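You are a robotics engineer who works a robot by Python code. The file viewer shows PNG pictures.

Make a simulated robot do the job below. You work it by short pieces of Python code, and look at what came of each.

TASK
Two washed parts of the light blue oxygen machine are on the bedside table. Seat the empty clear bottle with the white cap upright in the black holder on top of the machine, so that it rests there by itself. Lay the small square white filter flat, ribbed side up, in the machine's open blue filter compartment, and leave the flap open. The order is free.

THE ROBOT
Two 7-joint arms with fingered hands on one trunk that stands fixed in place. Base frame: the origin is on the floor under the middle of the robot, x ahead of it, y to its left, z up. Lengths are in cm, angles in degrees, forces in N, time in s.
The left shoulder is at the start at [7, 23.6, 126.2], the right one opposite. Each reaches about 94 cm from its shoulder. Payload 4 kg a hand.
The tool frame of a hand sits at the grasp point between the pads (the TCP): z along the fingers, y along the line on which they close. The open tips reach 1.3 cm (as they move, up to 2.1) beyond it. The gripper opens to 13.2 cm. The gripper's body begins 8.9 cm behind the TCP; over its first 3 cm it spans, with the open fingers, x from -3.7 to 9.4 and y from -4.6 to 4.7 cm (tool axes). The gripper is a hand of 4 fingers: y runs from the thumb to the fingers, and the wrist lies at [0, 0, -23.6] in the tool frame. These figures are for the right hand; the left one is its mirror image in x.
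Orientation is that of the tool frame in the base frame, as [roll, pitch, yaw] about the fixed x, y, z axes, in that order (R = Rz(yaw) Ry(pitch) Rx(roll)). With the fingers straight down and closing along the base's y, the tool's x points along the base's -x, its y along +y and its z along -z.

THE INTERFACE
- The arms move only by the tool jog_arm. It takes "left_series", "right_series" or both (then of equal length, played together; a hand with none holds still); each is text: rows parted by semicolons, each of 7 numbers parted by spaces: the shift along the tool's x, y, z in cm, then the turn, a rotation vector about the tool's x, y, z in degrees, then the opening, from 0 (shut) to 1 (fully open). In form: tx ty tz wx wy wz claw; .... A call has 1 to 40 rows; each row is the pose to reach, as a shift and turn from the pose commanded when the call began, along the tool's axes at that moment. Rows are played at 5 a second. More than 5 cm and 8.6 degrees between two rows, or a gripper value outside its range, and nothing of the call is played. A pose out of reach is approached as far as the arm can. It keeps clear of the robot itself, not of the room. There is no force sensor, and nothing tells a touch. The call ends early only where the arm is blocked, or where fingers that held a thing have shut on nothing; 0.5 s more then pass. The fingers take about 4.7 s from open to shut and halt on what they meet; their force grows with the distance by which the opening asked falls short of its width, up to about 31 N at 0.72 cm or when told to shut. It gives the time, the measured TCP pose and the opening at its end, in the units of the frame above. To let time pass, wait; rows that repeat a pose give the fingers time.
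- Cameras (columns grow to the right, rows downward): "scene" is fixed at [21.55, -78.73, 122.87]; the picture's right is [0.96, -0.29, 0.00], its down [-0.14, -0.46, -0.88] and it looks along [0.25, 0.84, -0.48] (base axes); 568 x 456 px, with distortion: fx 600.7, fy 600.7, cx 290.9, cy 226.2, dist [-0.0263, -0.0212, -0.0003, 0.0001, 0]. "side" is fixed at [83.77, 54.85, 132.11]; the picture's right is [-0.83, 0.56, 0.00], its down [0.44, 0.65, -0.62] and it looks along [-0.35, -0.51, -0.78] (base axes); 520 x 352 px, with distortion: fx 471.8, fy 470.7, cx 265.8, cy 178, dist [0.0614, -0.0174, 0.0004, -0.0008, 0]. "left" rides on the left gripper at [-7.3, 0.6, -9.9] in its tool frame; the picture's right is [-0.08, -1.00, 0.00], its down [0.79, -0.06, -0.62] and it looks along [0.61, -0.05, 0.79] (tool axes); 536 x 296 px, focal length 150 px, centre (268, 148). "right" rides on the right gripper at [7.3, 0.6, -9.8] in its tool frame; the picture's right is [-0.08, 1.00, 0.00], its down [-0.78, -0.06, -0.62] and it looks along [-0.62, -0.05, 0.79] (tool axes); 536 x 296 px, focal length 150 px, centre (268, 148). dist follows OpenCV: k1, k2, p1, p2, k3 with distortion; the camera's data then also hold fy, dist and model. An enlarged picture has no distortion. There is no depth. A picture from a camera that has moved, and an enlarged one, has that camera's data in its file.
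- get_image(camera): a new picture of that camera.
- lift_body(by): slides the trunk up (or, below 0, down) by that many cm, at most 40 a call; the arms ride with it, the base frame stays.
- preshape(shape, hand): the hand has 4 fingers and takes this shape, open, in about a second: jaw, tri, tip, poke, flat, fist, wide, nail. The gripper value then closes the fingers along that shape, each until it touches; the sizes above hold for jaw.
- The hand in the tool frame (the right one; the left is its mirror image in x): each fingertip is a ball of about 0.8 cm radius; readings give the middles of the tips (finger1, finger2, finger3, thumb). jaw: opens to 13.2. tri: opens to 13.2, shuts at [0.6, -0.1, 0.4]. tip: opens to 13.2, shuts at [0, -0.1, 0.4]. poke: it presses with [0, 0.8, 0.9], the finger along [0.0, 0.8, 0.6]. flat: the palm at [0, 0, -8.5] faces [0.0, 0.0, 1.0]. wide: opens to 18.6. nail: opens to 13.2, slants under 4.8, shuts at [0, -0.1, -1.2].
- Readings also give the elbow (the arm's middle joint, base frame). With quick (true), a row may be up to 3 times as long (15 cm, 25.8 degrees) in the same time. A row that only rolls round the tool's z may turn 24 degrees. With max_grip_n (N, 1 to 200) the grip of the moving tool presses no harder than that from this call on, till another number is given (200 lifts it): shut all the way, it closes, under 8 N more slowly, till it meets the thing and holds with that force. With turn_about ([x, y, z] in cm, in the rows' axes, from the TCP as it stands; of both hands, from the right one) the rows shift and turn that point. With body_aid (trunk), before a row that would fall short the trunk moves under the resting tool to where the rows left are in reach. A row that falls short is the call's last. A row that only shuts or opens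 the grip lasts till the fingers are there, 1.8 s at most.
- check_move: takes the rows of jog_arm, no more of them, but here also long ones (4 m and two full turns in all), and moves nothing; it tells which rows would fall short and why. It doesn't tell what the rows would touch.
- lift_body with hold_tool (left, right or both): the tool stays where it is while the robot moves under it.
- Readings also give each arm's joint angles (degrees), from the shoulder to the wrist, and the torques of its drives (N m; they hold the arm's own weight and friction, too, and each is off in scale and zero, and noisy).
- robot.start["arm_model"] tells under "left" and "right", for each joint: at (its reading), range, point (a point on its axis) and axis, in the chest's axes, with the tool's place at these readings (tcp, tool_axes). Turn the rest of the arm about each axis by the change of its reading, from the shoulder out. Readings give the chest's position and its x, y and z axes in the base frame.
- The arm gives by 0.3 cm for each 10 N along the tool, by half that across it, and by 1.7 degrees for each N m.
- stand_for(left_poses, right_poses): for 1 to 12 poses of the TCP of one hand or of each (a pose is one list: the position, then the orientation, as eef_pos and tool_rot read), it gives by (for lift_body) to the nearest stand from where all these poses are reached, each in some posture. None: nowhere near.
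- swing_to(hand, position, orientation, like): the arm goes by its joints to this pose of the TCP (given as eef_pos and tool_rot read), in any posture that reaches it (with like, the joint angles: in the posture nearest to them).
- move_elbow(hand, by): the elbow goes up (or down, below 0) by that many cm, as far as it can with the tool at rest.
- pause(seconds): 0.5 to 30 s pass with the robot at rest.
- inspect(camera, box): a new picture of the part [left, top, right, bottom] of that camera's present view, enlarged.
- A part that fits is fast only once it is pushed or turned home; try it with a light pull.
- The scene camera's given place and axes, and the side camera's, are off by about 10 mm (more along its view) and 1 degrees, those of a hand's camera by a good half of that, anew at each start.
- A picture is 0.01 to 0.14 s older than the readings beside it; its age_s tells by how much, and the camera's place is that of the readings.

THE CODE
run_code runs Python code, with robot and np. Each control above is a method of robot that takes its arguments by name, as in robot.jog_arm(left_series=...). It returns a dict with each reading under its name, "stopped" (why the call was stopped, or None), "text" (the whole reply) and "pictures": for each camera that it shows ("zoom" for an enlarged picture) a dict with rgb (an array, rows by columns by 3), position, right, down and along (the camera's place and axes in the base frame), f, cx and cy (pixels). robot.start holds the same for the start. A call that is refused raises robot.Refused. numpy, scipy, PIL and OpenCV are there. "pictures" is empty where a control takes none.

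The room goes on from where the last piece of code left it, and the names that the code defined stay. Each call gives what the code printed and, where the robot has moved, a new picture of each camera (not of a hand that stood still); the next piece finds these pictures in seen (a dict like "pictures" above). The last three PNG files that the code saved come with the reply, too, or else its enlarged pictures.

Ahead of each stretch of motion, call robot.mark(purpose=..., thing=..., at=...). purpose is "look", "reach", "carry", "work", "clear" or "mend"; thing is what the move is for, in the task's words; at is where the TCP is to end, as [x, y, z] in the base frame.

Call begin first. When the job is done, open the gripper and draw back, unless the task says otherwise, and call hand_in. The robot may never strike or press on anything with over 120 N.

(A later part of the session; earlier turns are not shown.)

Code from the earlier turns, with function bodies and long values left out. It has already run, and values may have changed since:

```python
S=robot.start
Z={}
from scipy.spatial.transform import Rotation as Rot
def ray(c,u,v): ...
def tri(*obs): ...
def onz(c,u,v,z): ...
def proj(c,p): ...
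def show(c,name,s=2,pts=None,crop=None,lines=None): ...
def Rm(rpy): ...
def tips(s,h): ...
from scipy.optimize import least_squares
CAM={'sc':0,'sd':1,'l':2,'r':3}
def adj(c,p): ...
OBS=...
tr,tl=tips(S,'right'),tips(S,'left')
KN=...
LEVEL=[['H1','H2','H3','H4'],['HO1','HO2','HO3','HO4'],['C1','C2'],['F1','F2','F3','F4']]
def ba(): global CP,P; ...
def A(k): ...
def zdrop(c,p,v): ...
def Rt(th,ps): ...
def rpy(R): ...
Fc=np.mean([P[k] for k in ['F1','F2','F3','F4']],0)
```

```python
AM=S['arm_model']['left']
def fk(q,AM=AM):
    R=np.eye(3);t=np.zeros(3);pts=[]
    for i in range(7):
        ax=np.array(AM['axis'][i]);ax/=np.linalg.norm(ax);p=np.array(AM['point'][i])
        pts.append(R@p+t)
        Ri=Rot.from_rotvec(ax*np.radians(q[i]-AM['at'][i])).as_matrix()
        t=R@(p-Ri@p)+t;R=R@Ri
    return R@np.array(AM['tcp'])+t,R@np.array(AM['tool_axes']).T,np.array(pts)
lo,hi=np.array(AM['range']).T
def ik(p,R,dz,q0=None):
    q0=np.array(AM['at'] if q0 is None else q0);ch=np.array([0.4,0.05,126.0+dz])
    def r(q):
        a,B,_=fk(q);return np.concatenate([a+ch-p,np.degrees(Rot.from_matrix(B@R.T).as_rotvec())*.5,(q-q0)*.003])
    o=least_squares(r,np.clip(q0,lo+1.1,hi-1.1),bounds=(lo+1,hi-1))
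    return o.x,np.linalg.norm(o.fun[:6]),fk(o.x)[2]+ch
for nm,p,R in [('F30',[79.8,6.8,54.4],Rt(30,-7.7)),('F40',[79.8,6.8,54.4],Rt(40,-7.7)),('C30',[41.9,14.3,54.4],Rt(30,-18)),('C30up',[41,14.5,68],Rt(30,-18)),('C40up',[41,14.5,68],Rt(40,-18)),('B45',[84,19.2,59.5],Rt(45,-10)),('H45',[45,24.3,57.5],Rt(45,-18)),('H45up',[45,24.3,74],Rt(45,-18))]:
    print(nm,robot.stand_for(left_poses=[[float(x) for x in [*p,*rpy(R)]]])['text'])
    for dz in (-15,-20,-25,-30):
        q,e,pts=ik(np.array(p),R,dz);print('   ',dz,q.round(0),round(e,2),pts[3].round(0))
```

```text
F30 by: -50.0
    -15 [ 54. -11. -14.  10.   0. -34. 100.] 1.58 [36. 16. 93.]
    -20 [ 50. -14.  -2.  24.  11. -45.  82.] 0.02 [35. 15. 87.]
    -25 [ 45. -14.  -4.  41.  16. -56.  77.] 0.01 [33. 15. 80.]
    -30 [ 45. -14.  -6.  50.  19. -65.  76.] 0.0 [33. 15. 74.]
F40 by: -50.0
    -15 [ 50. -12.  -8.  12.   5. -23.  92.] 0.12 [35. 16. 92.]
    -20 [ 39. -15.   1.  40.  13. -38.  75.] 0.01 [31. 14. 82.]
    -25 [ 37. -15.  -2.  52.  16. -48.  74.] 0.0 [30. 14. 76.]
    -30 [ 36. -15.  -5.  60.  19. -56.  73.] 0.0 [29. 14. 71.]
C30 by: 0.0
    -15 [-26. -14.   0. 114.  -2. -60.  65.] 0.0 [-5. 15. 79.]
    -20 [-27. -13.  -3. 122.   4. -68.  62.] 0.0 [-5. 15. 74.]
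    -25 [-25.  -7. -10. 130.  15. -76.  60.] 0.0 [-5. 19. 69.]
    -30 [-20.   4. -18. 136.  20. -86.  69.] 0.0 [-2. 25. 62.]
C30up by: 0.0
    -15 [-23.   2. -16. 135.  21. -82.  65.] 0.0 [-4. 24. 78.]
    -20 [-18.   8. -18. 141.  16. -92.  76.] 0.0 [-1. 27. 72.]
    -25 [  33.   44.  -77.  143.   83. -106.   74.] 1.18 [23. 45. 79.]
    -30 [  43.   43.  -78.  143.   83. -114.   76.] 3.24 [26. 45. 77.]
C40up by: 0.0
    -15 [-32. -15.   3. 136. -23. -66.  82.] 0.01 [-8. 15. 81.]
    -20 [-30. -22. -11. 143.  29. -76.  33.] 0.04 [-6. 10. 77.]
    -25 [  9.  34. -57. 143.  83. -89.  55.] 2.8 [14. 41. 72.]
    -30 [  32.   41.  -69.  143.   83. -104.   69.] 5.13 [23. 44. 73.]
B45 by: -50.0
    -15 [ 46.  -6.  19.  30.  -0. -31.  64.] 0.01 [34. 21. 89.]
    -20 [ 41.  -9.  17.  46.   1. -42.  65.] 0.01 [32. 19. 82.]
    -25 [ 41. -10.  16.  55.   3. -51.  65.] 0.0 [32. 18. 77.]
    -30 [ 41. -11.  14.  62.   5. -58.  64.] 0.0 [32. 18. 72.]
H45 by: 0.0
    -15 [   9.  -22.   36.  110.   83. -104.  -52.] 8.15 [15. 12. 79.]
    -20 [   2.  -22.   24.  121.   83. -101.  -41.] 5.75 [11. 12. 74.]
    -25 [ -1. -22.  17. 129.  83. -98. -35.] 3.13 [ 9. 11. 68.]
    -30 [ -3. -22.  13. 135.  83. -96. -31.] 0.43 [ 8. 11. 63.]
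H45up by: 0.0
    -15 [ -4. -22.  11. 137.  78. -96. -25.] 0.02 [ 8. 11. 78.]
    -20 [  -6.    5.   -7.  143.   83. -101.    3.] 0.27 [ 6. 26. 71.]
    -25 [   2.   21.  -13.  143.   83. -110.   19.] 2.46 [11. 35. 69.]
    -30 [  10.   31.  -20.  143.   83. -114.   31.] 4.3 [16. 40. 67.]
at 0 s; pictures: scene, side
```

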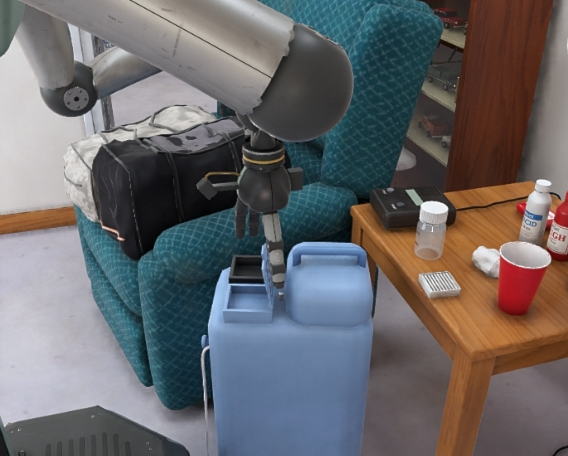

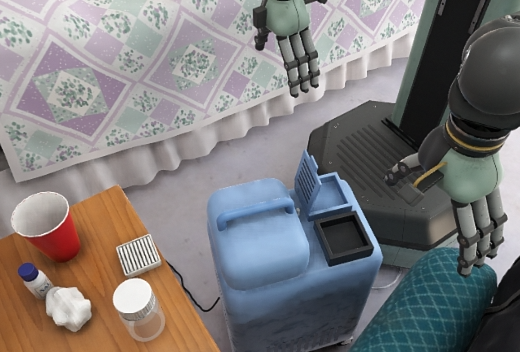

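```python
cmdp=np.array(S['left_eef_pos']);cmdR=Rm(S['left_tool_rot']);cmdg=1.0
def rows(poses,p0=None,R0=None):
    p0=cmdp if p0 is None else p0;R0=cmdR if R0 is None else R0
    out=[]
    for p,R,g in poses:
        t=R0.T@(np.array(p)-p0);w=np.degrees(Rot.from_matrix(R0.T@R).as_rotvec())
        out.append(' '.join('%.3f'%x for x in [*t,*w,g]))
    return '; '.join(out)
for nm,p,R in [('F30',[79.8,6.8,54.4],Rt(30,-7.7)),('F35',[79.8,6.8,54.4],Rt(35,-7.7)),('F40',[79.8,6.8,54.4],Rt(40,-7.7)),('F35up',[76,8,68],Rt(35,-7.7)),('B35',[84,19.2,59.5],Rt(35,-5)),('B45',[84,19.2,59.5],Rt(45,-5)),('C',[41.9,14.3,54.4],Rt(35,-18))]:
    r=robot.check_move(left_series=rows([(p,R,1)]));print(nm,r['text'])
```

```text
F30 left hand would fall short: row 1 (row 1: the arm is stretched; short by 13.2 cm and 8.0 degrees; the last pose is in reach with the trunk moved by -20.0 cm; with body_aid the robot looks for a place from which the rows are in reach)
left fingertips at the last pose, as now bent (base frame): [[83.0, 13.7, 55.4], [81.0, 14.0, 54.2], [79.1, 14.2, 53.1], [79.0, -0.9, 54.3]]
F35 left hand would fall short: row 1 (row 1: the arm is stretched; short by 12.2 cm and 9.0 degrees; the last pose is in reach with the trunk moved by -30.0 cm; with body_aid the robot looks for a place from which the rows are in reach)
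left fingertips at the last pose, as now bent (base frame): [[82.9, 13.7, 55.6], [81.1, 14.0, 54.2], [79.2, 14.2, 52.9], [79.0, -0.9, 54.3]]
F40 left hand would fall short: row 1 (row 1: the arm is stretched; short by 11.5 cm and 8.0 degrees; the last pose is in reach with the trunk moved by -15.0 cm; with body_aid the robot looks for a place from which the rows are in reach)
left fingertips at the last pose, as now bent (base frame): [[82.8, 13.7, 55.7], [81.1, 14.0, 54.3], [79.4, 14.2, 52.8], [79.0, -0.9, 54.4]]
F35up every row is in reach
left fingertips at the last pose, as now bent (base frame): [[79.1, 14.9, 69.2], [77.2, 15.2, 67.8], [75.4, 15.4, 66.5], [75.2, 0.3, 67.9]]
B35 left hand would fall short: row 1 (row 1: the arm is stretched; short by 10.5 cm and 8.0 degrees; the last pose is in reach with the trunk moved by -30.0 cm; with body_aid the robot looks for a place from which the rows are in reach)
left fingertips at the last pose, as now bent (base frame): [[86.8, 26.3, 60.6], [84.9, 26.4, 59.3], [83.0, 26.6, 58.0], [83.6, 11.5, 59.4]]
B45 left hand would fall short: row 1 (row 1: the arm is stretched; short by 9.0 cm and 9.0 degrees; the last pose is in reach with the trunk moved by -25.0 cm; with body_aid the robot looks for a place from which the rows are in reach)
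left fingertips at the last pose, as now bent (base frame): [[86.6, 26.3, 61.0], [85.0, 26.4, 59.4], [83.4, 26.6, 57.8], [83.6, 11.5, 59.5]]
C every row is in reach
left fingertips at the last pose, as now bent (base frame): [[46.3, 20.5, 55.5], [44.5, 21.1, 54.2], [42.7, 21.7, 52.8], [39.8, 6.9, 54.2]]
at 0 s; pictures: scene, side
```

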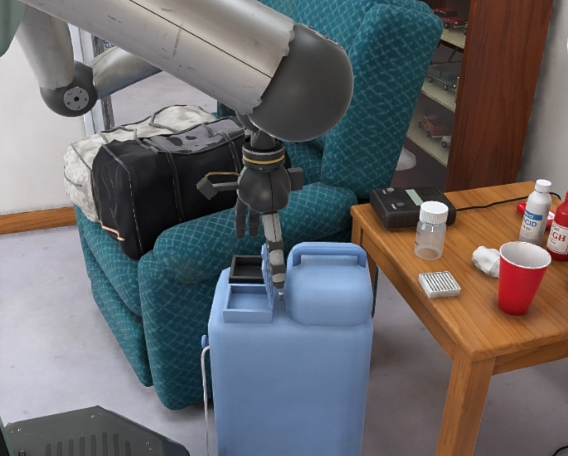

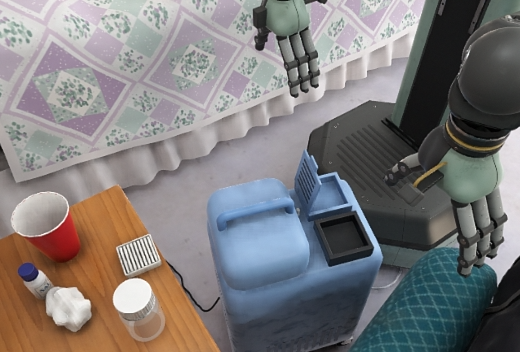

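```python
Z['sc_b']=robot.inspect(camera='scene',box=[185,120,325,230])['pictures']['zoom']
Z['sc_u']=robot.inspect(camera='scene',box=[270,225,400,335])['pictures']['zoom']
Z['sd_u']=robot.inspect(camera='side',box=[190,170,330,300])['pictures']['zoom']
AMr=S['arm_model']['right']
def ikr(dz):
    q0=np.array(AMr['at']);p=np.array(AMr['tcp'])-[0,0,dz];R=np.array(AMr['tool_axes']).T
    def r(q):
        a,B,_=fk(q,AMr);return np.concatenate([a-p,np.degrees(Rot.from_matrix(B@R.T).as_rotvec())*.5,(q-q0)*.003])
    o=least_squares(r,np.clip(q0,lo+.11,hi-.11),bounds=(lo+.1,hi-.1));return o.x.round(0),np.linalg.norm(o.fun[:6]),(fk(o.x,AMr)[2][3]+[0,0,126+dz]).round(0)
print(ikr(-10),ikr(-20),ikr(-25))
```

```text
(array([ 79.,  18., -97., 108., -84., -13.,  90.]), np.float64(0.0012402309753285772), array([ 40., -31., 109.])) (array([ 95.,  18., -96., 116., -84.,   2.,  98.]), np.float64(0.0016654498655445196), array([ 40., -32., 109.])) (array([102.,  19., -95., 118., -84.,  10.,  99.]), np.float64(0.0017925506785242801), array([ 40., -32., 108.]))
at 0 s; pictures: 033_zoom.png, 034_zoom.png, 035_zoom.png
```

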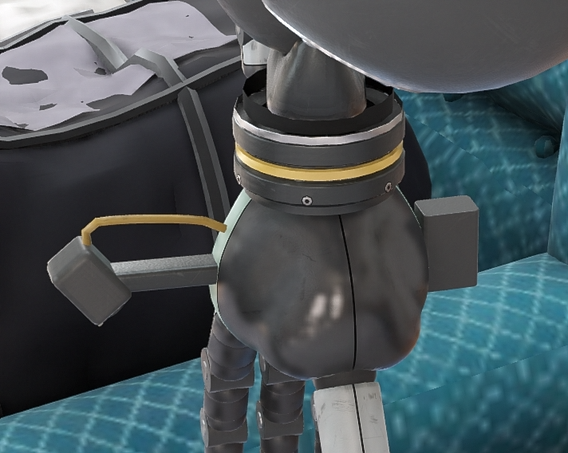

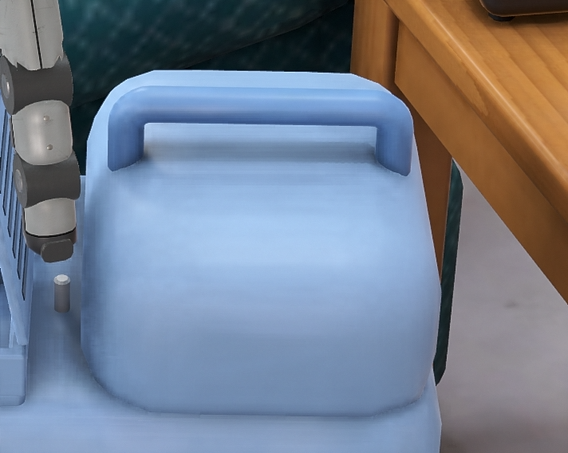

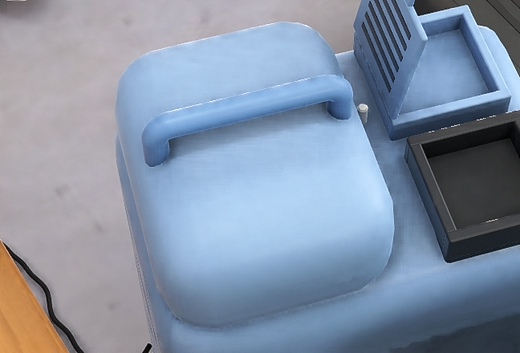

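```python
Rr=Rm(S['right_tool_rot']);pr=np.array(S['right_eef_pos'])
for a,b in [((479,209),(134,30)),((469,195),(149,42)),((476,285),(136,83))]:
    p,e=tri((A('sc_b'),*a),(A('sd_h'),*b));print((Rr.T@(p-pr)).round(1),e)
hs=[tri((A('sc_u'),392,108),(A('sd_u'),156,131)),tri((A('sc_u'),394,163),(A('sd_u'),157,155)),tri((A('sc_u'),130,106),(A('sd_u'),338,87))]
print(hs)
for th in (28,30,32,35):
    print(th,[(Rt(th,-7.7).T@(h[0]-[79.6,6.8,54.5])).round(1) for h in hs])
for th in (30,35,40,45):
    print('B',th,[(Rt(th,-10).T@(h[0]-[83.7,19.2,59.5])).round(1) for h in hs])
```

```text
[ -5.7  -0.6 -13.4] [0.01, 0.01]
[ -5.7   0.6 -13.4] [0.02, 0.02]
[ -5.6  -0.7 -10.4] [0.02, 0.02]
[(array([64.69, 12.53, 60.89]), [0.05, 0.05]), (array([64.86, 12.35, 57.82]), [0.02, 0.02]), (array([52.64, 16.33, 60.86]), [0.01, 0.01])]
28 [array([ 10.7,   3.7, -12.9]), array([ 12. ,   3.5, -10.1]), array([ 21.7,   5.8, -18.8])]
30 [array([ 10.3,   3.7, -13.3]), array([ 11.6,   3.5, -10.6]), array([ 21.1,   5.8, -19.5])]
32 [array([  9.8,   3.7, -13.7]), array([ 11.3,   3.5, -11. ]), array([ 20.4,   5.8, -20.2])]
35 [array([  9.1,   3.7, -14.1]), array([ 10.7,   3.5, -11.5]), array([ 19.3,   5.8, -21.3])]
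B 30 [array([ 14.5,  -9.9, -10. ]), array([ 15.9, -10. ,  -7.2]), array([ 25.4,  -8.2, -16.2])]
B 35 [array([ 13.6,  -9.9, -11.2]), array([ 15.2, -10. ,  -8.6]), array([ 23.9,  -8.2, -18.4])]
B 40 [array([ 12.6,  -9.9, -12.4]), array([ 14.4, -10. ,  -9.9]), array([ 22.2,  -8.2, -20.4])]
B 45 [array([ 11.4,  -9.9, -13.4]), array([ 13.5, -10. , -11.1]), array([ 20.3,  -8.2, -22.2])]
at 0 s; pictures: none, as the robot has not moved
```

```python
from scipy.interpolate import PchipInterpolator
def path(way,v=3.5,w=6.0,ease=True):
    """way: list of (p,R,g) after the commanded pose; smooth rows"""
    W=[(cmdp,cmdR,cmdg)]+[(np.array(p,float),R,g) for p,R,g in way]
    X=np.array([[*p,*np.degrees(Rot.from_matrix(R@cmdR.T).as_rotvec()),g] for p,R,g in W])
    d=np.maximum(np.linalg.norm(np.diff(X[:,:3],axis=0),axis=1)/v,np.linalg.norm(np.diff(X[:,3:6],axis=0),axis=1)/w)+1e-6
    s=np.concatenate([[0],np.cumsum(d)]);f=PchipInterpolator(s,X)
    n=max(2,int(np.ceil(s[-1]))+(3 if ease else 0))
    k=np.minimum(np.minimum(np.arange(n)+1,n-np.arange(n))/4.,1) if ease else np.ones(n)
    u=np.cumsum(k)/k.sum()*s[-1]
    return [(x[:3],Rot.from_rotvec(np.radians(x[3:6])).as_matrix()@cmdR,float(np.clip(x[6],0,1))) for x in f(u)]
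def rep(r):
    global last
    last=r
    print('stopped',r['stopped'],'t',r['t'])
    for k in ['left_eef_pos','left_tool_rot','left_width','left_fingertips','left_joint angles','left_joint torques','left_elbow','right_eef_pos','chest position']: print(' ',k,r.get(k))
def go(ps,**kw):
    global cmdp,cmdR,cmdg
    r=robot.jog_arm(left_series=rows(ps),**kw);rep(r)
    if r['stopped'] is None: cmdp,cmdR,cmdg=np.array(ps[-1][0]),ps[-1][1],ps[-1][2]
    else: print(r['text']);cmdp,cmdR=np.array(r['left_eef_pos']),Rm(r['left_tool_rot'])
    print('  cmd',cmdp.round(2),rpy(cmdR).round(1))
    return r
def chk(ps):
    t=robot.check_move(left_series=rows(ps))['text'];print(t);return t.startswith('every row')
TH=32
RF=Rt(TH,-7.9)
ps=path([([77.8,7.0,85.0],RF,0.68)],v=4.2)
if chk(ps):
    robot.mark(purpose='reach',thing='small square white filter',at=[79.5,6.8,54.5])
    rep(robot.preshape(shape='tri',hand='left'))
    go(ps)
```

```text
every row is in reach
left fingertips at the last pose, as now bent (base frame): [[80.9, 14.0, 86.0], [79.0, 14.2, 84.8], [77.1, 14.5, 83.6], [76.9, -0.6, 84.9]]
stopped None t 0.9
  left_eef_pos [46.95, 39.33, 80.24]
  left_tool_rot [-180.0, -0.1, 180.0]
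  left_width 13.2
  left_fingertips [[-2.33, 7.49, 0.54], [0.0, 7.3, 0.49], [2.33, 10.04, -0.95], [0.02, -7.62, 0.28]]
  left_joint angles [7.0, 9.8, 12.6, 104.2, 19.7, -114.5, 58.1]
  left_joint torques [12.1, 5.71, 2.38, 9.19, -0.02, 0.09, 0.12]
  left_elbow [14.27, 30.51, 92.87]
  right_eef_pos [40.89, -3.33, 74.32]
  chest position [0.34, 0.05, 126.23]
stopped None t 4.8
  left_eef_pos [77.63, 7.09, 85.33]
  left_tool_rot [180.0, 32.1, 171.9]
  left_width 9.0
  left_fingertips [[-2.34, 5.27, 0.58], [0.06, 5.38, 0.65], [2.29, 10.32, -1.23], [0.04, -5.38, 0.4]]
  left_joint angles [37.8, -13.0, -9.4, 62.5, 20.9, -68.3, 74.4]
  left_joint torques [22.13, -5.4, 0.26, 10.03, -0.32, 0.56, 0.06]
  left_elbow [30.1, 15.09, 101.33]
  right_eef_pos [40.81, -3.48, 74.42]
  chest position [0.5, -0.0, 126.18]
  cmd [77.8  7.  85. ] [-180.    32.   172.1]
at 5 s; pictures: scene, left, side
```

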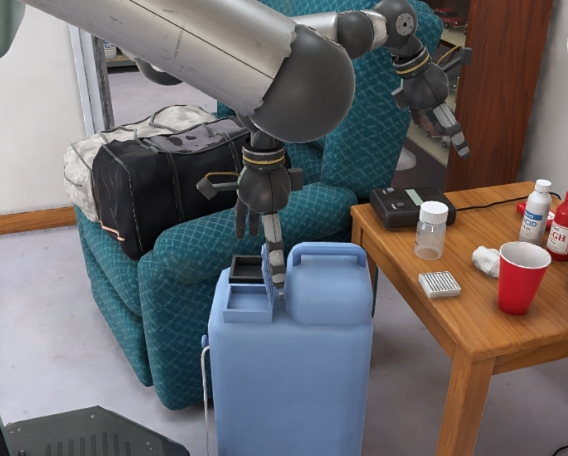

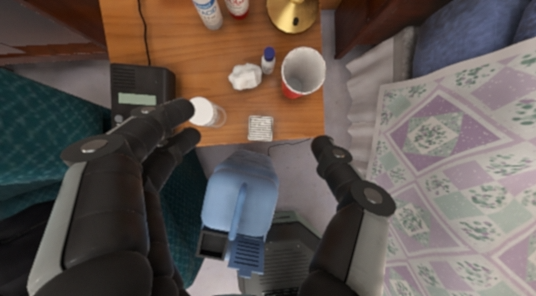

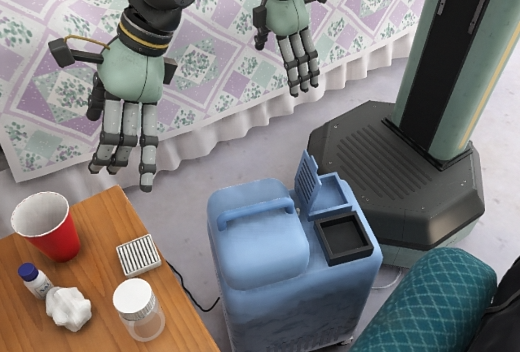

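```python
def zoom(k,cam,box):
    r=robot.inspect(camera=cam,box=box);Z[k]=r['pictures']['zoom'];return r
S1=last
r=zoom('l_1','left',[180,70,320,150]);print(r['text'],r.keys())
zoom('sc_1','scene',[395,85,495,170]);zoom('sd_1','side',[70,125,180,200])
FQ=np.array([P[k] for k in ['F1','F2','F3','F4','F1']])
show(Z['l_1'],'a.png',lines=[proj(A('l_1'),FQ)],pts=proj(A('l_1'),[P['CAP'],P['BOT']]))
show(Z['sc_1'],'b.png',pts=proj(A('sc_1'),tips(S1,'left')))
show(Z['sd_1'],'c.png',pts=proj(A('sd_1'),tips(S1,'left')))
```

```text
3.70 times; it has an f, cx and cy of its own dict_keys(['stopped', 'text', '3.70 times; it has an f, cx and cy of its own', 'pictures'])
at 5 s; pictures: a.png, b.png, c.png
```

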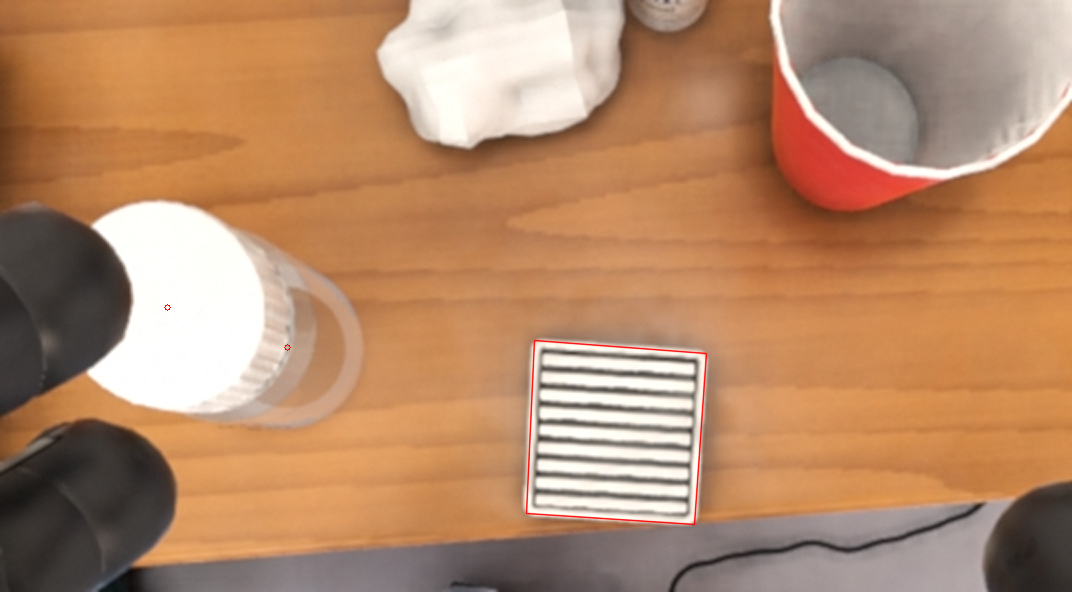

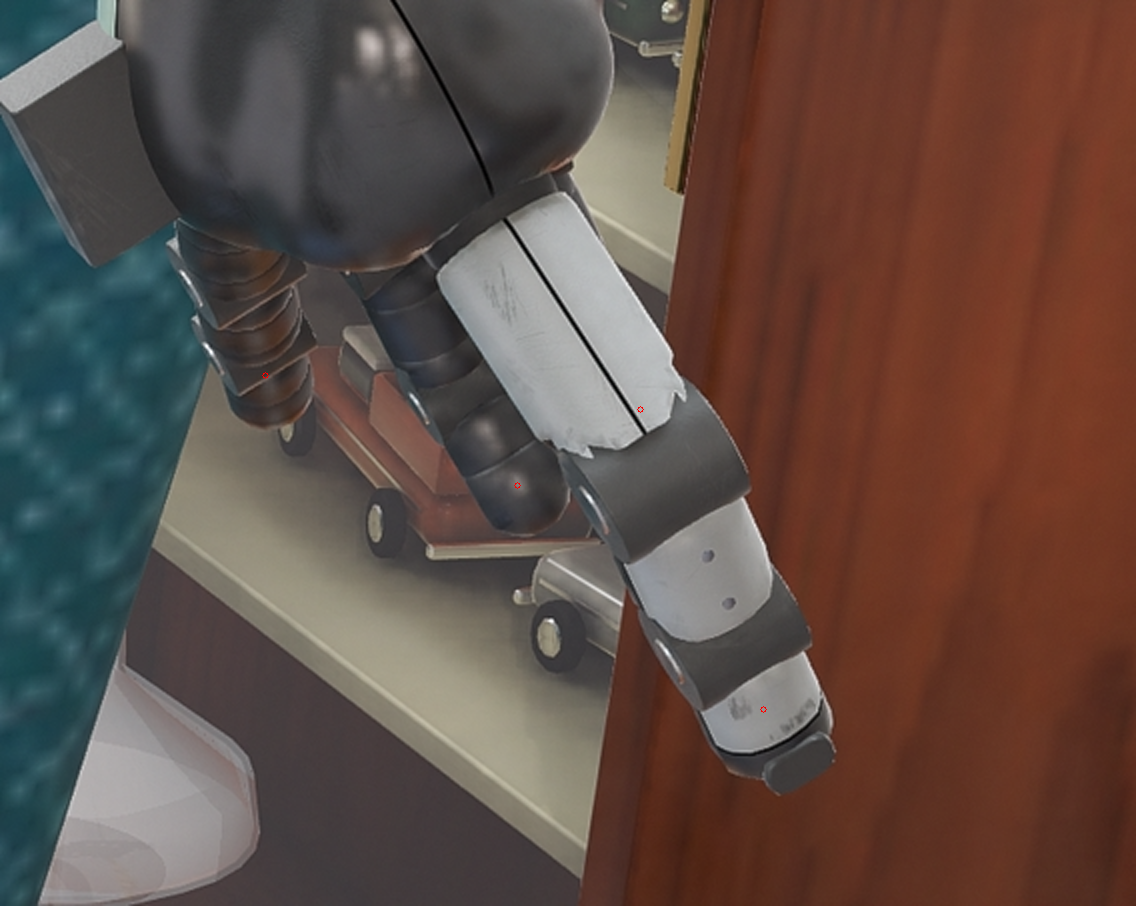

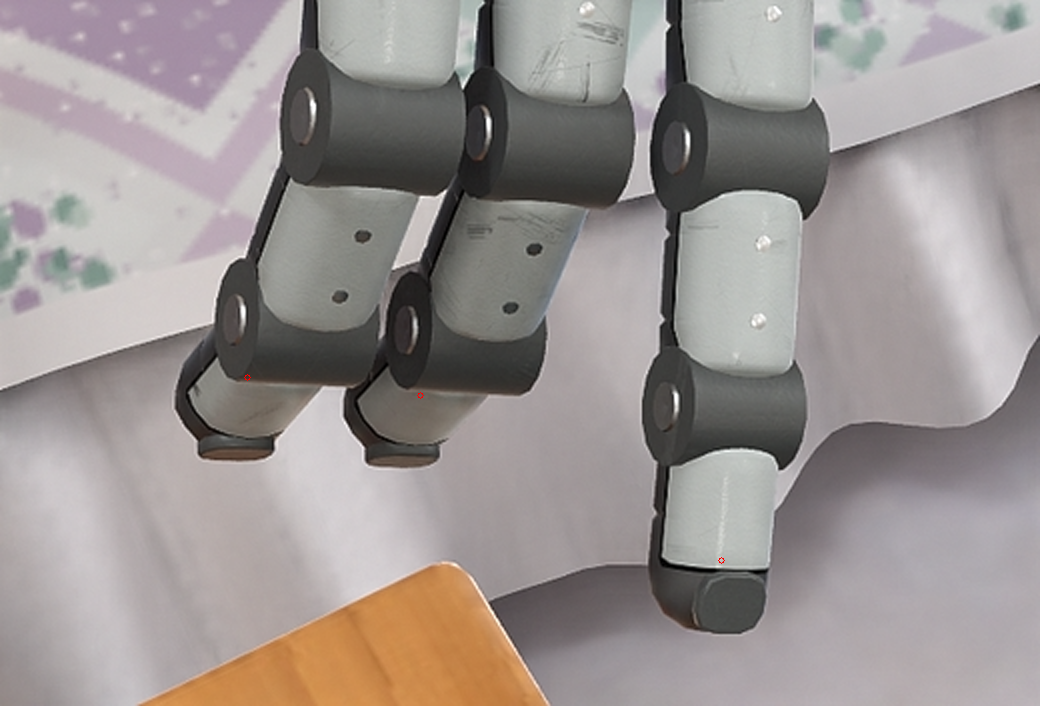

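```python
robot.mark(purpose='reach',thing='small square white filter',at=[79.5,6.8,54.5])
r=robot.lift_body(by=-20,hold_tool='right');rep(r);print(r['text'])
cmdp=np.array(r['left_eef_pos']);cmdR=Rm(r['left_tool_rot'])
S2=r
zoom('l_2','left',[170,80,350,190])
show(Z['l_2'],'a.png',lines=[proj(A('l_2'),FQ)])
```

```text
stopped None t 8.3
  left_eef_pos [77.76, 6.96, 65.29]
  left_tool_rot [180.0, 32.1, 171.9]
  left_width 9.0
  left_fingertips [[-2.34, 5.27, 0.58], [0.06, 5.38, 0.65], [2.29, 10.32, -1.23], [0.04, -5.38, 0.4]]
  left_joint angles [38.0, -12.6, -9.8, 62.3, 19.7, -68.4, 75.8]
  left_joint torques [22.46, -5.57, 0.4, 10.0, -0.23, 0.54, 0.0]
  left_elbow [30.17, 15.65, 81.45]
  right_eef_pos [40.83, -3.48, 74.47]
  chest position [0.36, 0.02, 106.24]
t: 8.3
left_eef_pos: [77.76, 6.96, 65.29]
left_tool_rot: [180.0, 32.1, 171.9]
left_width: 9.0
left_shape: tri
left_fingertips: [[-2.34, 5.27, 0.58], [0.06, 5.38, 0.65], [2.29, 10.32, -1.23], [0.04, -5.38, 0.4]]
left_joint angles: [38.0, -12.6, -9.8, 62.3, 19.7, -68.4, 75.8]
left_joint torques: [22.46, -5.57, 0.4, 10.0, -0.23, 0.54, 0.0]
left_elbow: [30.17, 15.65, 81.45]
right_eef_pos: [40.83, -3.48, 74.47]
right_tool_rot: [179.9, -0.1, 180.0]
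right_width: 13.21
right_shape: jaw
right_fingertips: [[2.27, 7.41, 0.54], [0.01, 7.44, 0.54], [-2.22, 7.46, 0.48], [0.01, -7.5, 0.42]]
right_joint angles: [94.8, 18.3, -95.8, 116.3, -84.2, 2.1, 97.9]
right_joint torques: [18.07, -0.08, 7.67, -0.63, 0.01, 0.23, -0.07]
right_elbow: [40.93, -31.5, 108.82]
trunk travel left (down, up): [-54.2, 39.8]
chest position: [0.36, 0.02, 106.24]
chest axes: [[1.0, 0.0, -0.004], [0.0, 1.0, 0.0003], [0.004, -0.0003, 1.0]]
at 8 s; pictures: scene, left, side, a.png
```

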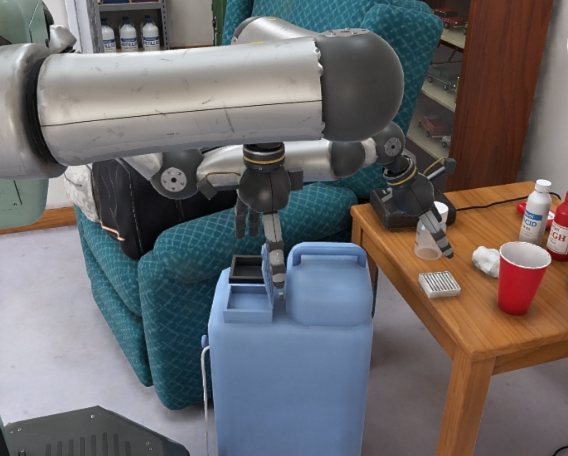

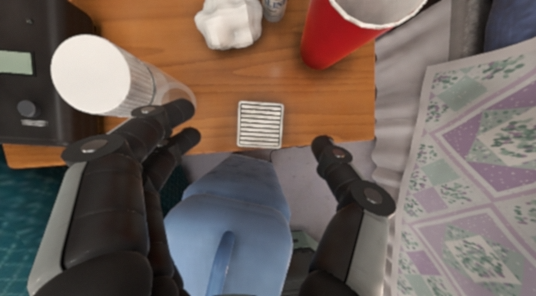

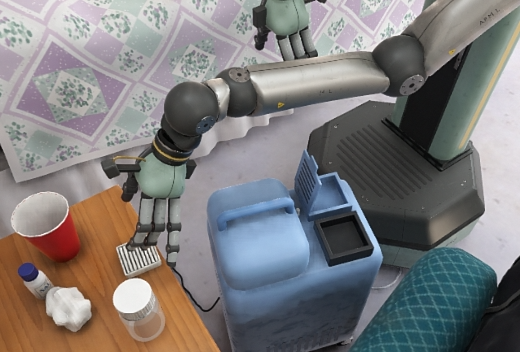

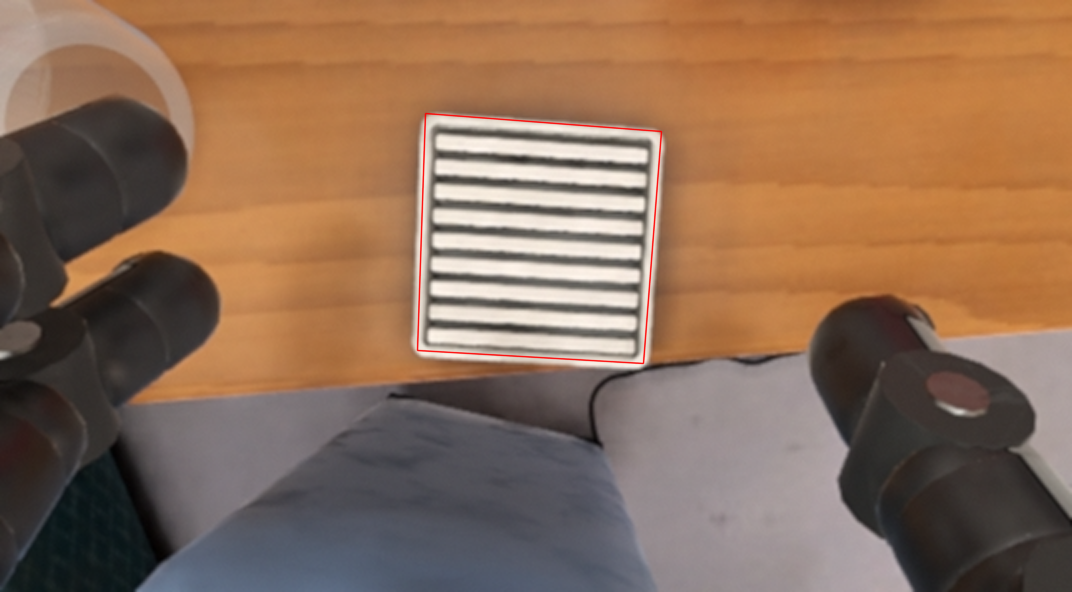

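```python
q=np.array([onz(A('l_2'),u/2,v/2,54.5) for u,v in [(413,355),(423,113),(664,130),(648,368)]]);print(q.round(2),q.mean(0),np.linalg.norm(q-np.roll(q,1,0),axis=1))
def sqyaw(q):
    e=np.roll(q,-1,0)-q;a=np.degrees(np.arctan2(e[:,1],e[:,0]));return (a+45)%90-45
print(sqyaw(q))
Fc=q.mean(0)
aF=np.array([np.cos(np.radians(-7.7)),np.sin(np.radians(-7.7)),0])
RF=Rt(TH,-7.7)
G=Fc-0.28*aF;G[2]=54.55
ps=path([(G+[-0.3,0,3],RF,0.64),(G,RF,0.62)],v=2.2)
if chk(ps):
    robot.mark(purpose='reach',thing='small square white filter',at=[float(x) for x in G])
    go(ps)
    zoom('sc_3','scene',[400,235,480,310]);zoom('l_3','left',[160,70,370,200]);zoom('sd_3','side',[95,205,225,315])
    print(tips(last,'left').round(2))
```

```text
[[76.85 10.55 54.5 ]
 [83.48  9.63 54.5 ]
 [82.58  3.01 54.5 ]
 [75.95  3.9  54.5 ]] [79.71327776  6.77207505 54.5       ] [6.71028353 6.68787778 6.6751747  6.69086826]
[-7.9091992  -7.74080169 -7.60848256 -7.76643019]
every row is in reach
left fingertips at the last pose, as now bent (base frame): [[82.4, 11.8, 55.2], [80.5, 12.0, 54.0], [78.2, 17.3, 54.3], [79.0, 1.4, 54.2]]
stopped None t 10.1
  left_eef_pos [79.61, 6.86, 54.8]
  left_tool_rot [179.8, 32.4, 172.3]
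  left_width 8.24
  left_fingertips [[-2.29, 4.86, 0.6], [-0.08, 4.99, 0.54], [2.33, 10.3, -1.33], [-0.06, -5.05, 0.38]]
  left_joint angles [44.5, -13.9, -2.9, 34.3, 13.2, -46.3, 79.8]
  left_joint torques [19.99, -4.48, 0.78, 8.09, -0.02, 0.02, 0.18]
  left_elbow [32.93, 15.11, 84.49]
  right_eef_pos [40.79, -3.49, 74.46]
  chest position [0.24, -0.08, 106.23]
  cmd [79.44  6.81 54.55] [180.   32.  172.3]
[[82.49 11.38 55.53]
 [80.62 11.76 54.4 ]
 [78.31 17.42 54.7 ]
 [79.19  1.82 54.5 ]]
at 10 s; pictures: scene, left, side, 048_zoom.png, 049_zoom.png, 050_zoom.png
```

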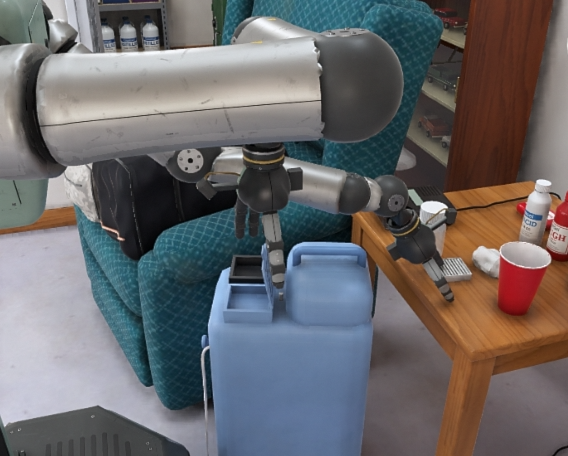

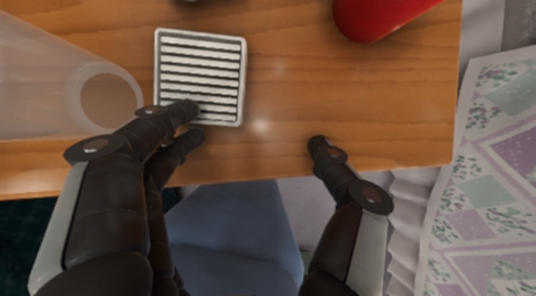

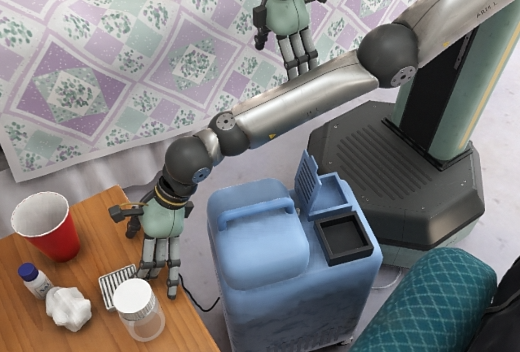

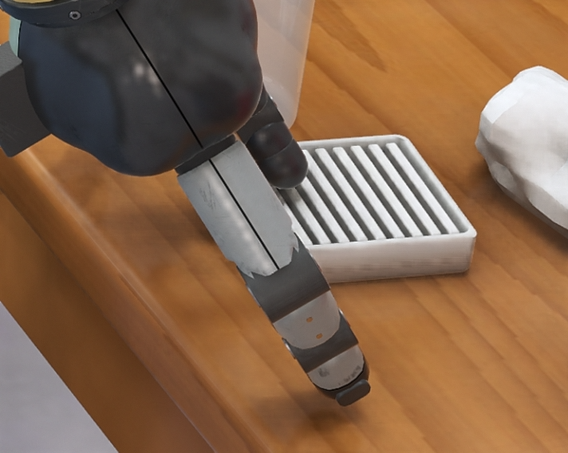

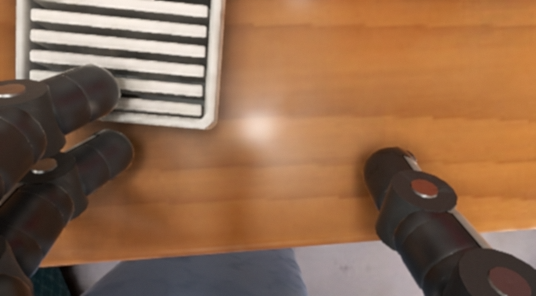

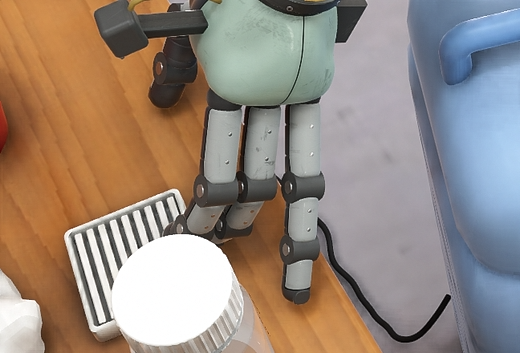

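```python
S3=last
zoom('l_4','left',[50,10,270,140]);zoom('sc_4','scene',[405,195,515,295]);zoom('sd_4','side',[80,245,190,350])
def circ(c,r,n=40): return np.array([[c[0]+r*np.cos(t),c[1]+r*np.sin(t),c[2]] for t in np.linspace(0,2*np.pi,n)])
for k,n in [('l_4','a.png'),('sc_4','b.png'),('sd_4','c.png')]:
    show(Z[k],n,lines=[proj(A(k),circ(P['CAP'],2.6)) if k!='l_4' else proj(A(k),FQ),proj(A(k),circ(P['BOT'],2.3))])
```

```text
at 10 s; pictures: a.png, b.png, c.png
```

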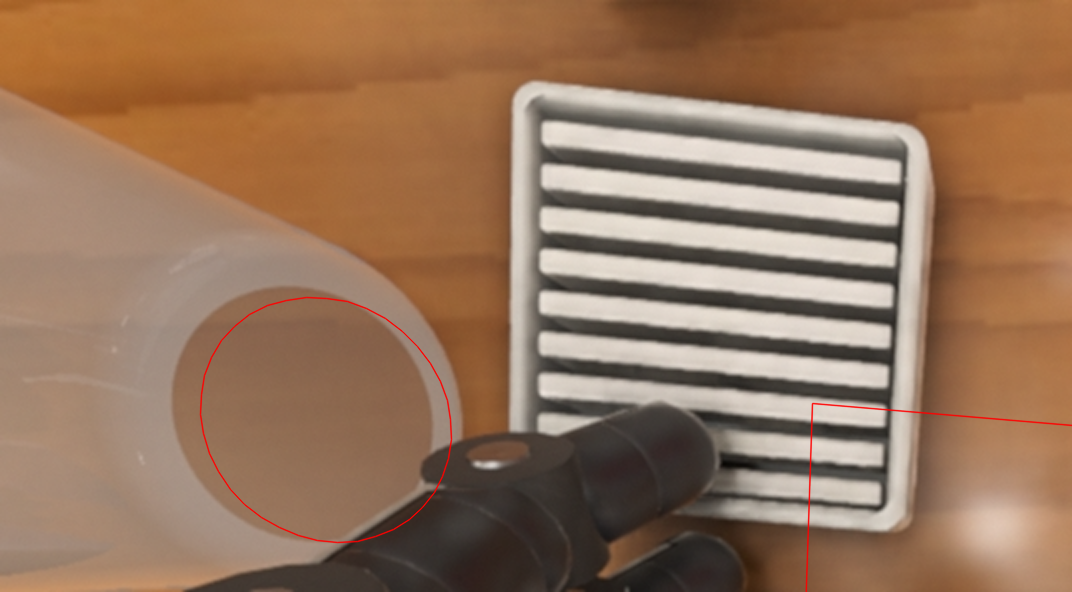

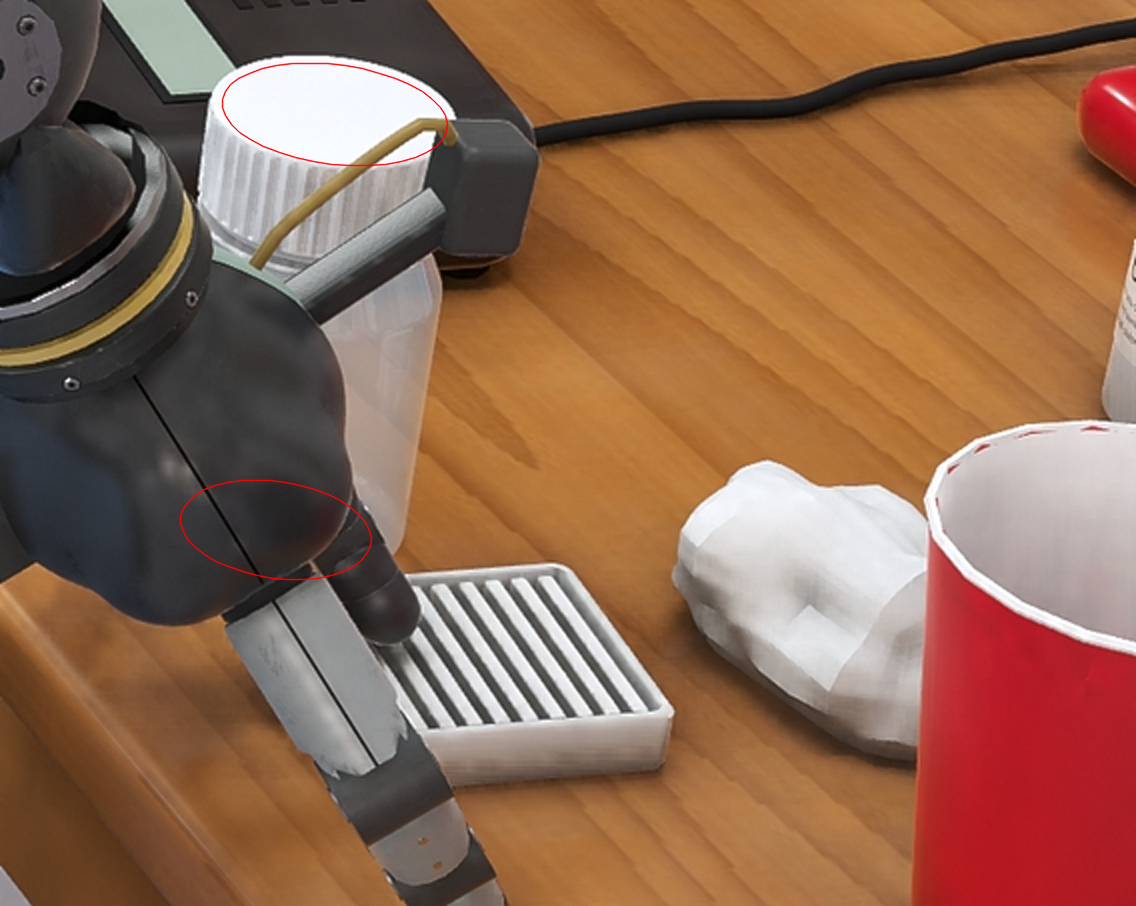

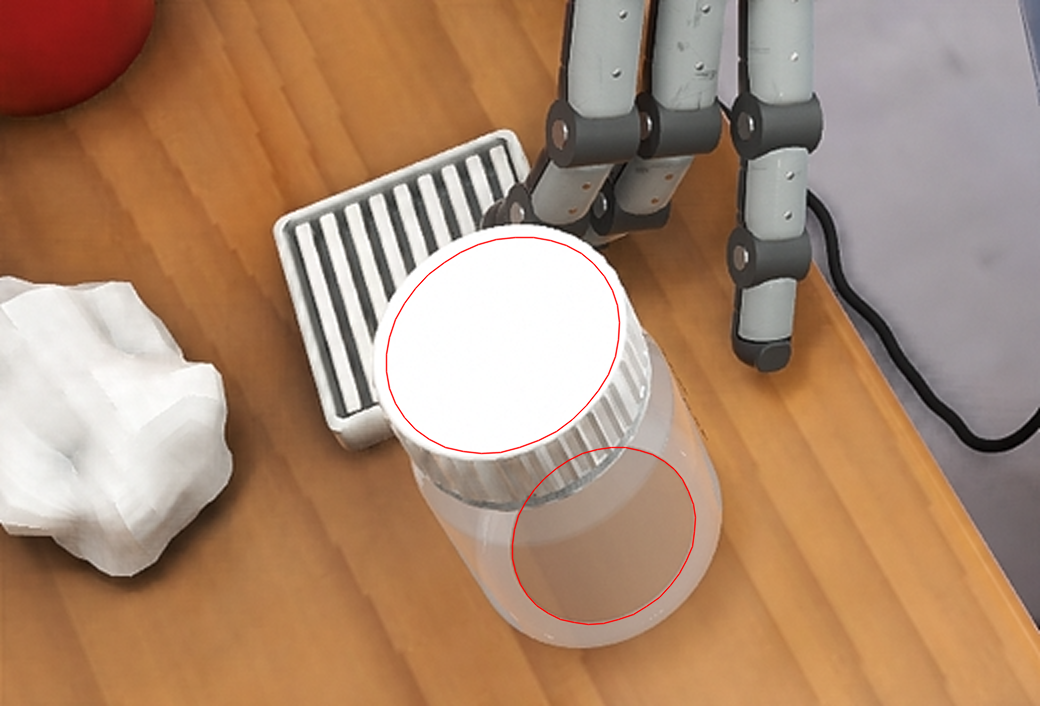

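```python
N={'N2':dict(sc_4=(565,561),sd_4=(333,434),l_4=(514,77)),
'N3':dict(sc_4=(677,714),sd_4=(271,221),l_4=(928,125)),
'N4':dict(sd_4=(513,125),l_4=(906,534))}
for n,o in N.items():
    print(n,tri(*[(A(k),u/2,v/2) for k,(u,v) in o.items()]),[onz(A(k),u/2,v/2,54.5).round(2) for k,(u,v) in o.items()])
print(onz(A('l_4'),303/2,414/2,52.94),onz(A('l_4'),303/2,414/2,53.2))
# bottle diameters
c=A('sc_t')
for nm,z,w in [('cap',63.5,229),('body',54,234),('body',60,245)]:
    print(nm,w/2/c['f']*((np.array([84,19.2,z])-c['position'])@c['along'])*0.975)
for z in np.arange(53,65,1.): print(z,(proj(c,[84-3*.54,19.2-3*.84,z])*2).round(0))
```

```text
N2 (array([88.67, 13.77, 54.6 ]), [0.14, 0.07, 0.19]) [array([88.57, 13.74, 54.5 ]), array([88.6 , 13.72, 54.5 ]), array([88.96, 13.92, 54.5 ])]
N3 (array([87.71,  7.23, 54.57]), [0.14, 0.04, 0.18]) [array([87.58,  7.26, 54.5 ]), array([87.68,  7.21, 54.5 ]), array([87.95,  7.18, 54.5 ])]
N4 (array([81.12,  8.13, 54.42]), [0.03, 0.03]) [array([81.16,  8.18, 54.5 ]), array([81.09,  8.13, 54.5 ])]
[84.17058226 19.61135961 52.94      ] [84.10344036 19.36941159 53.2       ]
cap 5.7970490642028105
body 6.139954540807924
body 6.285531099828868
53.0 [416. 536.]
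54.0 [420. 505.]
55.0 [425. 472.]
56.0 [430. 440.]
57.0 [434. 407.]
58.0 [439. 374.]
59.0 [443. 341.]
60.0 [448. 308.]
61.0 [453. 274.]
62.0 [458. 240.]
63.0 [462. 206.]
64.0 [467. 172.]
at 10 s; pictures: none, as the robot has not moved
```

```python
Z['l_f3']=seen['left'];Z['sd_f3']=seen['side']
R3=Rm(S3['left_tool_rot']);p3=np.array(S3['left_eef_pos'])
for nm,o in [('PIP1',[(A('sd_4'),561/2,131/2),(A('l_f3'),95,145)]),('DIP1',[(A('sd_4'),517/2,212/2),(A('l_4'),497/2,456/2)]),('thDIP',[(A('sd_3'),160,68),(A('l_3'),424,188)]),('thPIP',[(A('sc_3'),257,308),(A('l_3'),513,281)])]:
    p,e=tri(*o);print(nm,(R3.T@(p-p3)).round(2),e)
aM=np.array([np.cos(np.radians(-18.1)),np.sin(np.radians(-18.1)),0]);bM=np.array([-aM[1],aM[0],0])
Hc=np.mean([P[k] for k in ['H1','H2','H3','H4']],0);Cc=(P['C1']+P['C2'])/2+3.8*aM
print(Hc,Cc,(Hc-Cc)@aM,(Hc-Cc)@bM)
for nm,p,R in [('F32',[84,11,54.3],Rt(32,-2)),('F38',[84,11,54.3],Rt(38,-2)),('F42',[84,11,54.3],Rt(42,-2)),('B35',[83.7,19.2,59.5],Rt(35,-5)),('B40',[83.7,19.2,59.5],Rt(40,-5)),('B45',[83.7,19.2,59.5],Rt(45,-5)),('H40',[44.7,24.4,57.9],Rt(40,-10)),('H40up',[44.7,24.4,68],Rt(40,-10)),('H45up',[44.7,24.4,68],Rt(45,-10)),('C40up',[39,15.4,68],Rt(40,-12))]:
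    for dz in (-16,-20,-24):
        q,e,pts=ik(np.array(p),R,dz,last['left_joint angles'] if nm[0] in 'FB' else [-20,0,0,130,0,-70,75]);print(nm,dz,q.round(0),round(e,2),pts[3].round(0))
```

```text
PIP1 [-3.34  6.17 -5.13] [0.0, 0.0]
DIP1 [-3.25  6.11 -1.71] [0.01, 0.01]
thDIP [-0.59 -5.69 -1.1 ] [0.08, 0.08]
thPIP [ 0.65 -6.94 -4.64] [0.82, 0.82]
[45.06437298 24.33320246 53.50938552] [41.87754195 14.32717738 53.19191757] -0.07950312307162145 10.500957537046666
F32 -16 [ 55.  -8. -15.  10.   0. -32. 105.] 3.54 [37. 18. 93.]
F32 -20 [ 58.  -8. -14.  10.   0. -36. 104.] 1.81 [38. 18. 91.]
F32 -24 [ 61.  -9. -12.  10.   1. -40. 102.] 0.29 [39. 18. 88.]
F38 -16 [ 54.  -8. -20.  10.   0. -26. 110.] 2.64 [36. 18. 92.]
F38 -20 [ 57.  -8. -18.  10.   1. -30. 107.] 0.78 [37. 18. 90.]
F38 -24 [ 51. -11.  -1.  27.  13. -40.  84.] 0.0 [35. 17. 83.]
F42 -16 [ 53.  -7. -25.  10.   0. -22. 115.] 2.17 [36. 18. 92.]
F42 -20 [ 55.  -8. -18.  10.   2. -25. 107.] 0.22 [37. 18. 89.]
F42 -24 [ 46. -12.  -1.  33.  13. -37.  83.] 0.0 [34. 16. 81.]
B35 -16 [ 53.  -4.   5.  21.   3. -39.  80.] 0.0 [37. 21. 92.]
B35 -20 [ 48.  -5.   6.  37.   5. -50.  77.] 0.0 [35. 21. 85.]
B35 -24 [ 46.  -6.   5.  46.   7. -57.  76.] 0.0 [34. 20. 81.]
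B40 -16 [ 46.  -4.   6.  32.   2. -38.  80.] 0.0 [34. 21. 88.]
B40 -20 [ 43.  -6.   6.  44.   4. -47.  78.] 0.0 [33. 20. 83.]
B40 -24 [ 42.  -6.   6.  51.   6. -53.  76.] 0.0 [33. 20. 79.]
B45 -16 [ 42.  -5.   6.  37.   1. -34.  80.] 0.0 [33. 21. 86.]
B45 -20 [ 39.  -6.   6.  48.   2. -42.  78.] 0.0 [31. 20. 81.]
B45 -24 [ 39.  -7.   6.  55.   3. -49.  77.] 0.0 [31. 20. 77.]
H40 -16 [-26.  -3.  13. 119. -28. -51.  97.] 0.0 [-5. 23. 77.]
H40 -20 [-25.  -3.  16. 125. -37. -57. 104.] 0.01 [-5. 22. 73.]
H40 -24 [-22.  -0.  18. 130. -52. -61. 121.] 0.01 [-3. 24. 69.]
H40up -16 [-20.   8.  16. 133. -61. -62. 138.] 0.02 [-2. 29. 77.]
H40up -20 [-11. -22.   5. 138.  60. -85.   2.] 0.03 [ 4. 11. 74.]
H40up -24 [-12.   3.  -9. 143.  60. -92.  30.] 0.08 [ 3. 25. 67.]
H45up -16 [-27.   8.  13. 133. -42. -55. 123.] 0.01 [-5. 29. 78.]
H45up -20 [-23.  22.  11. 139. -53. -57. 148.] 0.01 [-2. 37. 75.]
H45up -24 [-13.  18.  18. 143. -83. -58. 171.] 0.55 [ 3. 35. 70.]
C40up -16 [-37.  -4. -12. 140.  11. -64.  71.] 0.0 [-11.  21.  80.]
C40up -20 [ -6.  29. -53. 143.  83. -73.  52.] 1.1 [ 5. 38. 75.]
C40up -24 [-16. -22.  16. 143. -83. -83. 136.] 3.88 [ 1. 11. 70.]
at 10 s; pictures: none, as the robot has not moved
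```

```python
for z in (45,55): print([onz(A('l_0'),u,v,z).round(1) for u,v in [(257,2),(263,40),(269,80),(274,125)]])
THB=40;YB=-8
RB=Rt(THB,YB)
Bc=np.array([84.05,19.25,0])
GB=Bc-RB[:,2]*0.42;GB[2]=59.0
print(GB)
ps=path([([78.6,7.1,58.3],Rt(33,-7.7),0.66),([76.3,12,63.0],Rt(36,-8),0.76),([76.6,18.3,64.6],RB,0.8),(GB-5.5*RB[:,2],RB,0.8)],v=2.6)
for p,R,g in ps:
    T=p+np.array([[-2.3,g*6.6+.8,.6],[0,g*6.6+.8,.6],[2.3,10.3,-1.3],[0,-g*6.6-1,.4]])@R.T
    d=np.hypot(np.maximum(np.linalg.norm(T[:,:2]-Bc[:2],axis=1)-3.1,0),np.maximum(T[:,2]-64.5,0))-.9
    print(p.round(1),round(g,2),d.round(1))
chk(ps+[(GB,RB,.75)])
```

```text
[array([58.9, 41.8, 45. ]), array([52.3, 40.2, 45. ]), array([43.4, 37.9, 45. ]), array([29.2, 35. , 45. ])]
[array([57.9, 41.3, 55. ]), array([52.8, 39.9, 55. ]), array([45.8, 38.2, 55. ]), array([34.8, 35.9, 55. ])]
[83.78265654 19.28757267 59.        ]
[79.3  6.8 55.2] 0.63 [ 4.1  4.5  2.2 14.3]
[79.1  6.9 56.4] 0.64 [ 4.   4.4  2.5 14.4]
[78.7  7.1 58.1] 0.66 [ 3.8  4.4  2.8 14.5]
[77.8  7.9 60. ] 0.69 [ 3.1  4.   3.5 14.1]
[76.8  9.8 61.7] 0.73 [ 2.   3.3  4.5 13.1]
[76.3 11.9 62.9] 0.76 [ 1.1  2.8  5.5 11.8]
[76.3 14.3 63.8] 0.78 [0.8 2.6 6.5 9.9]
[76.5 16.9 64.4] 0.8 [1.9 3.3 8.  7.9]
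[76.7 18.6 64.6] 0.8 [2.8 4.1 9.  6.5]
[78.2 19.3 64.1] 0.8 [2.6 3.7 8.8 5. ]
[79.6 19.7 63.5] 0.8 [2.3 3.2 8.4 3.8]
[80.3 19.8 63.2] 0.8 [2.3 3.  8.1 3.2]
every row is in reach
left fingertips at the last pose, as now bent (base frame): [[86.5, 23.9, 60.0], [84.7, 24.1, 58.5], [82.6, 29.9, 58.4], [83.3, 14.2, 58.6]]
at 10 s; pictures: scene, side
```

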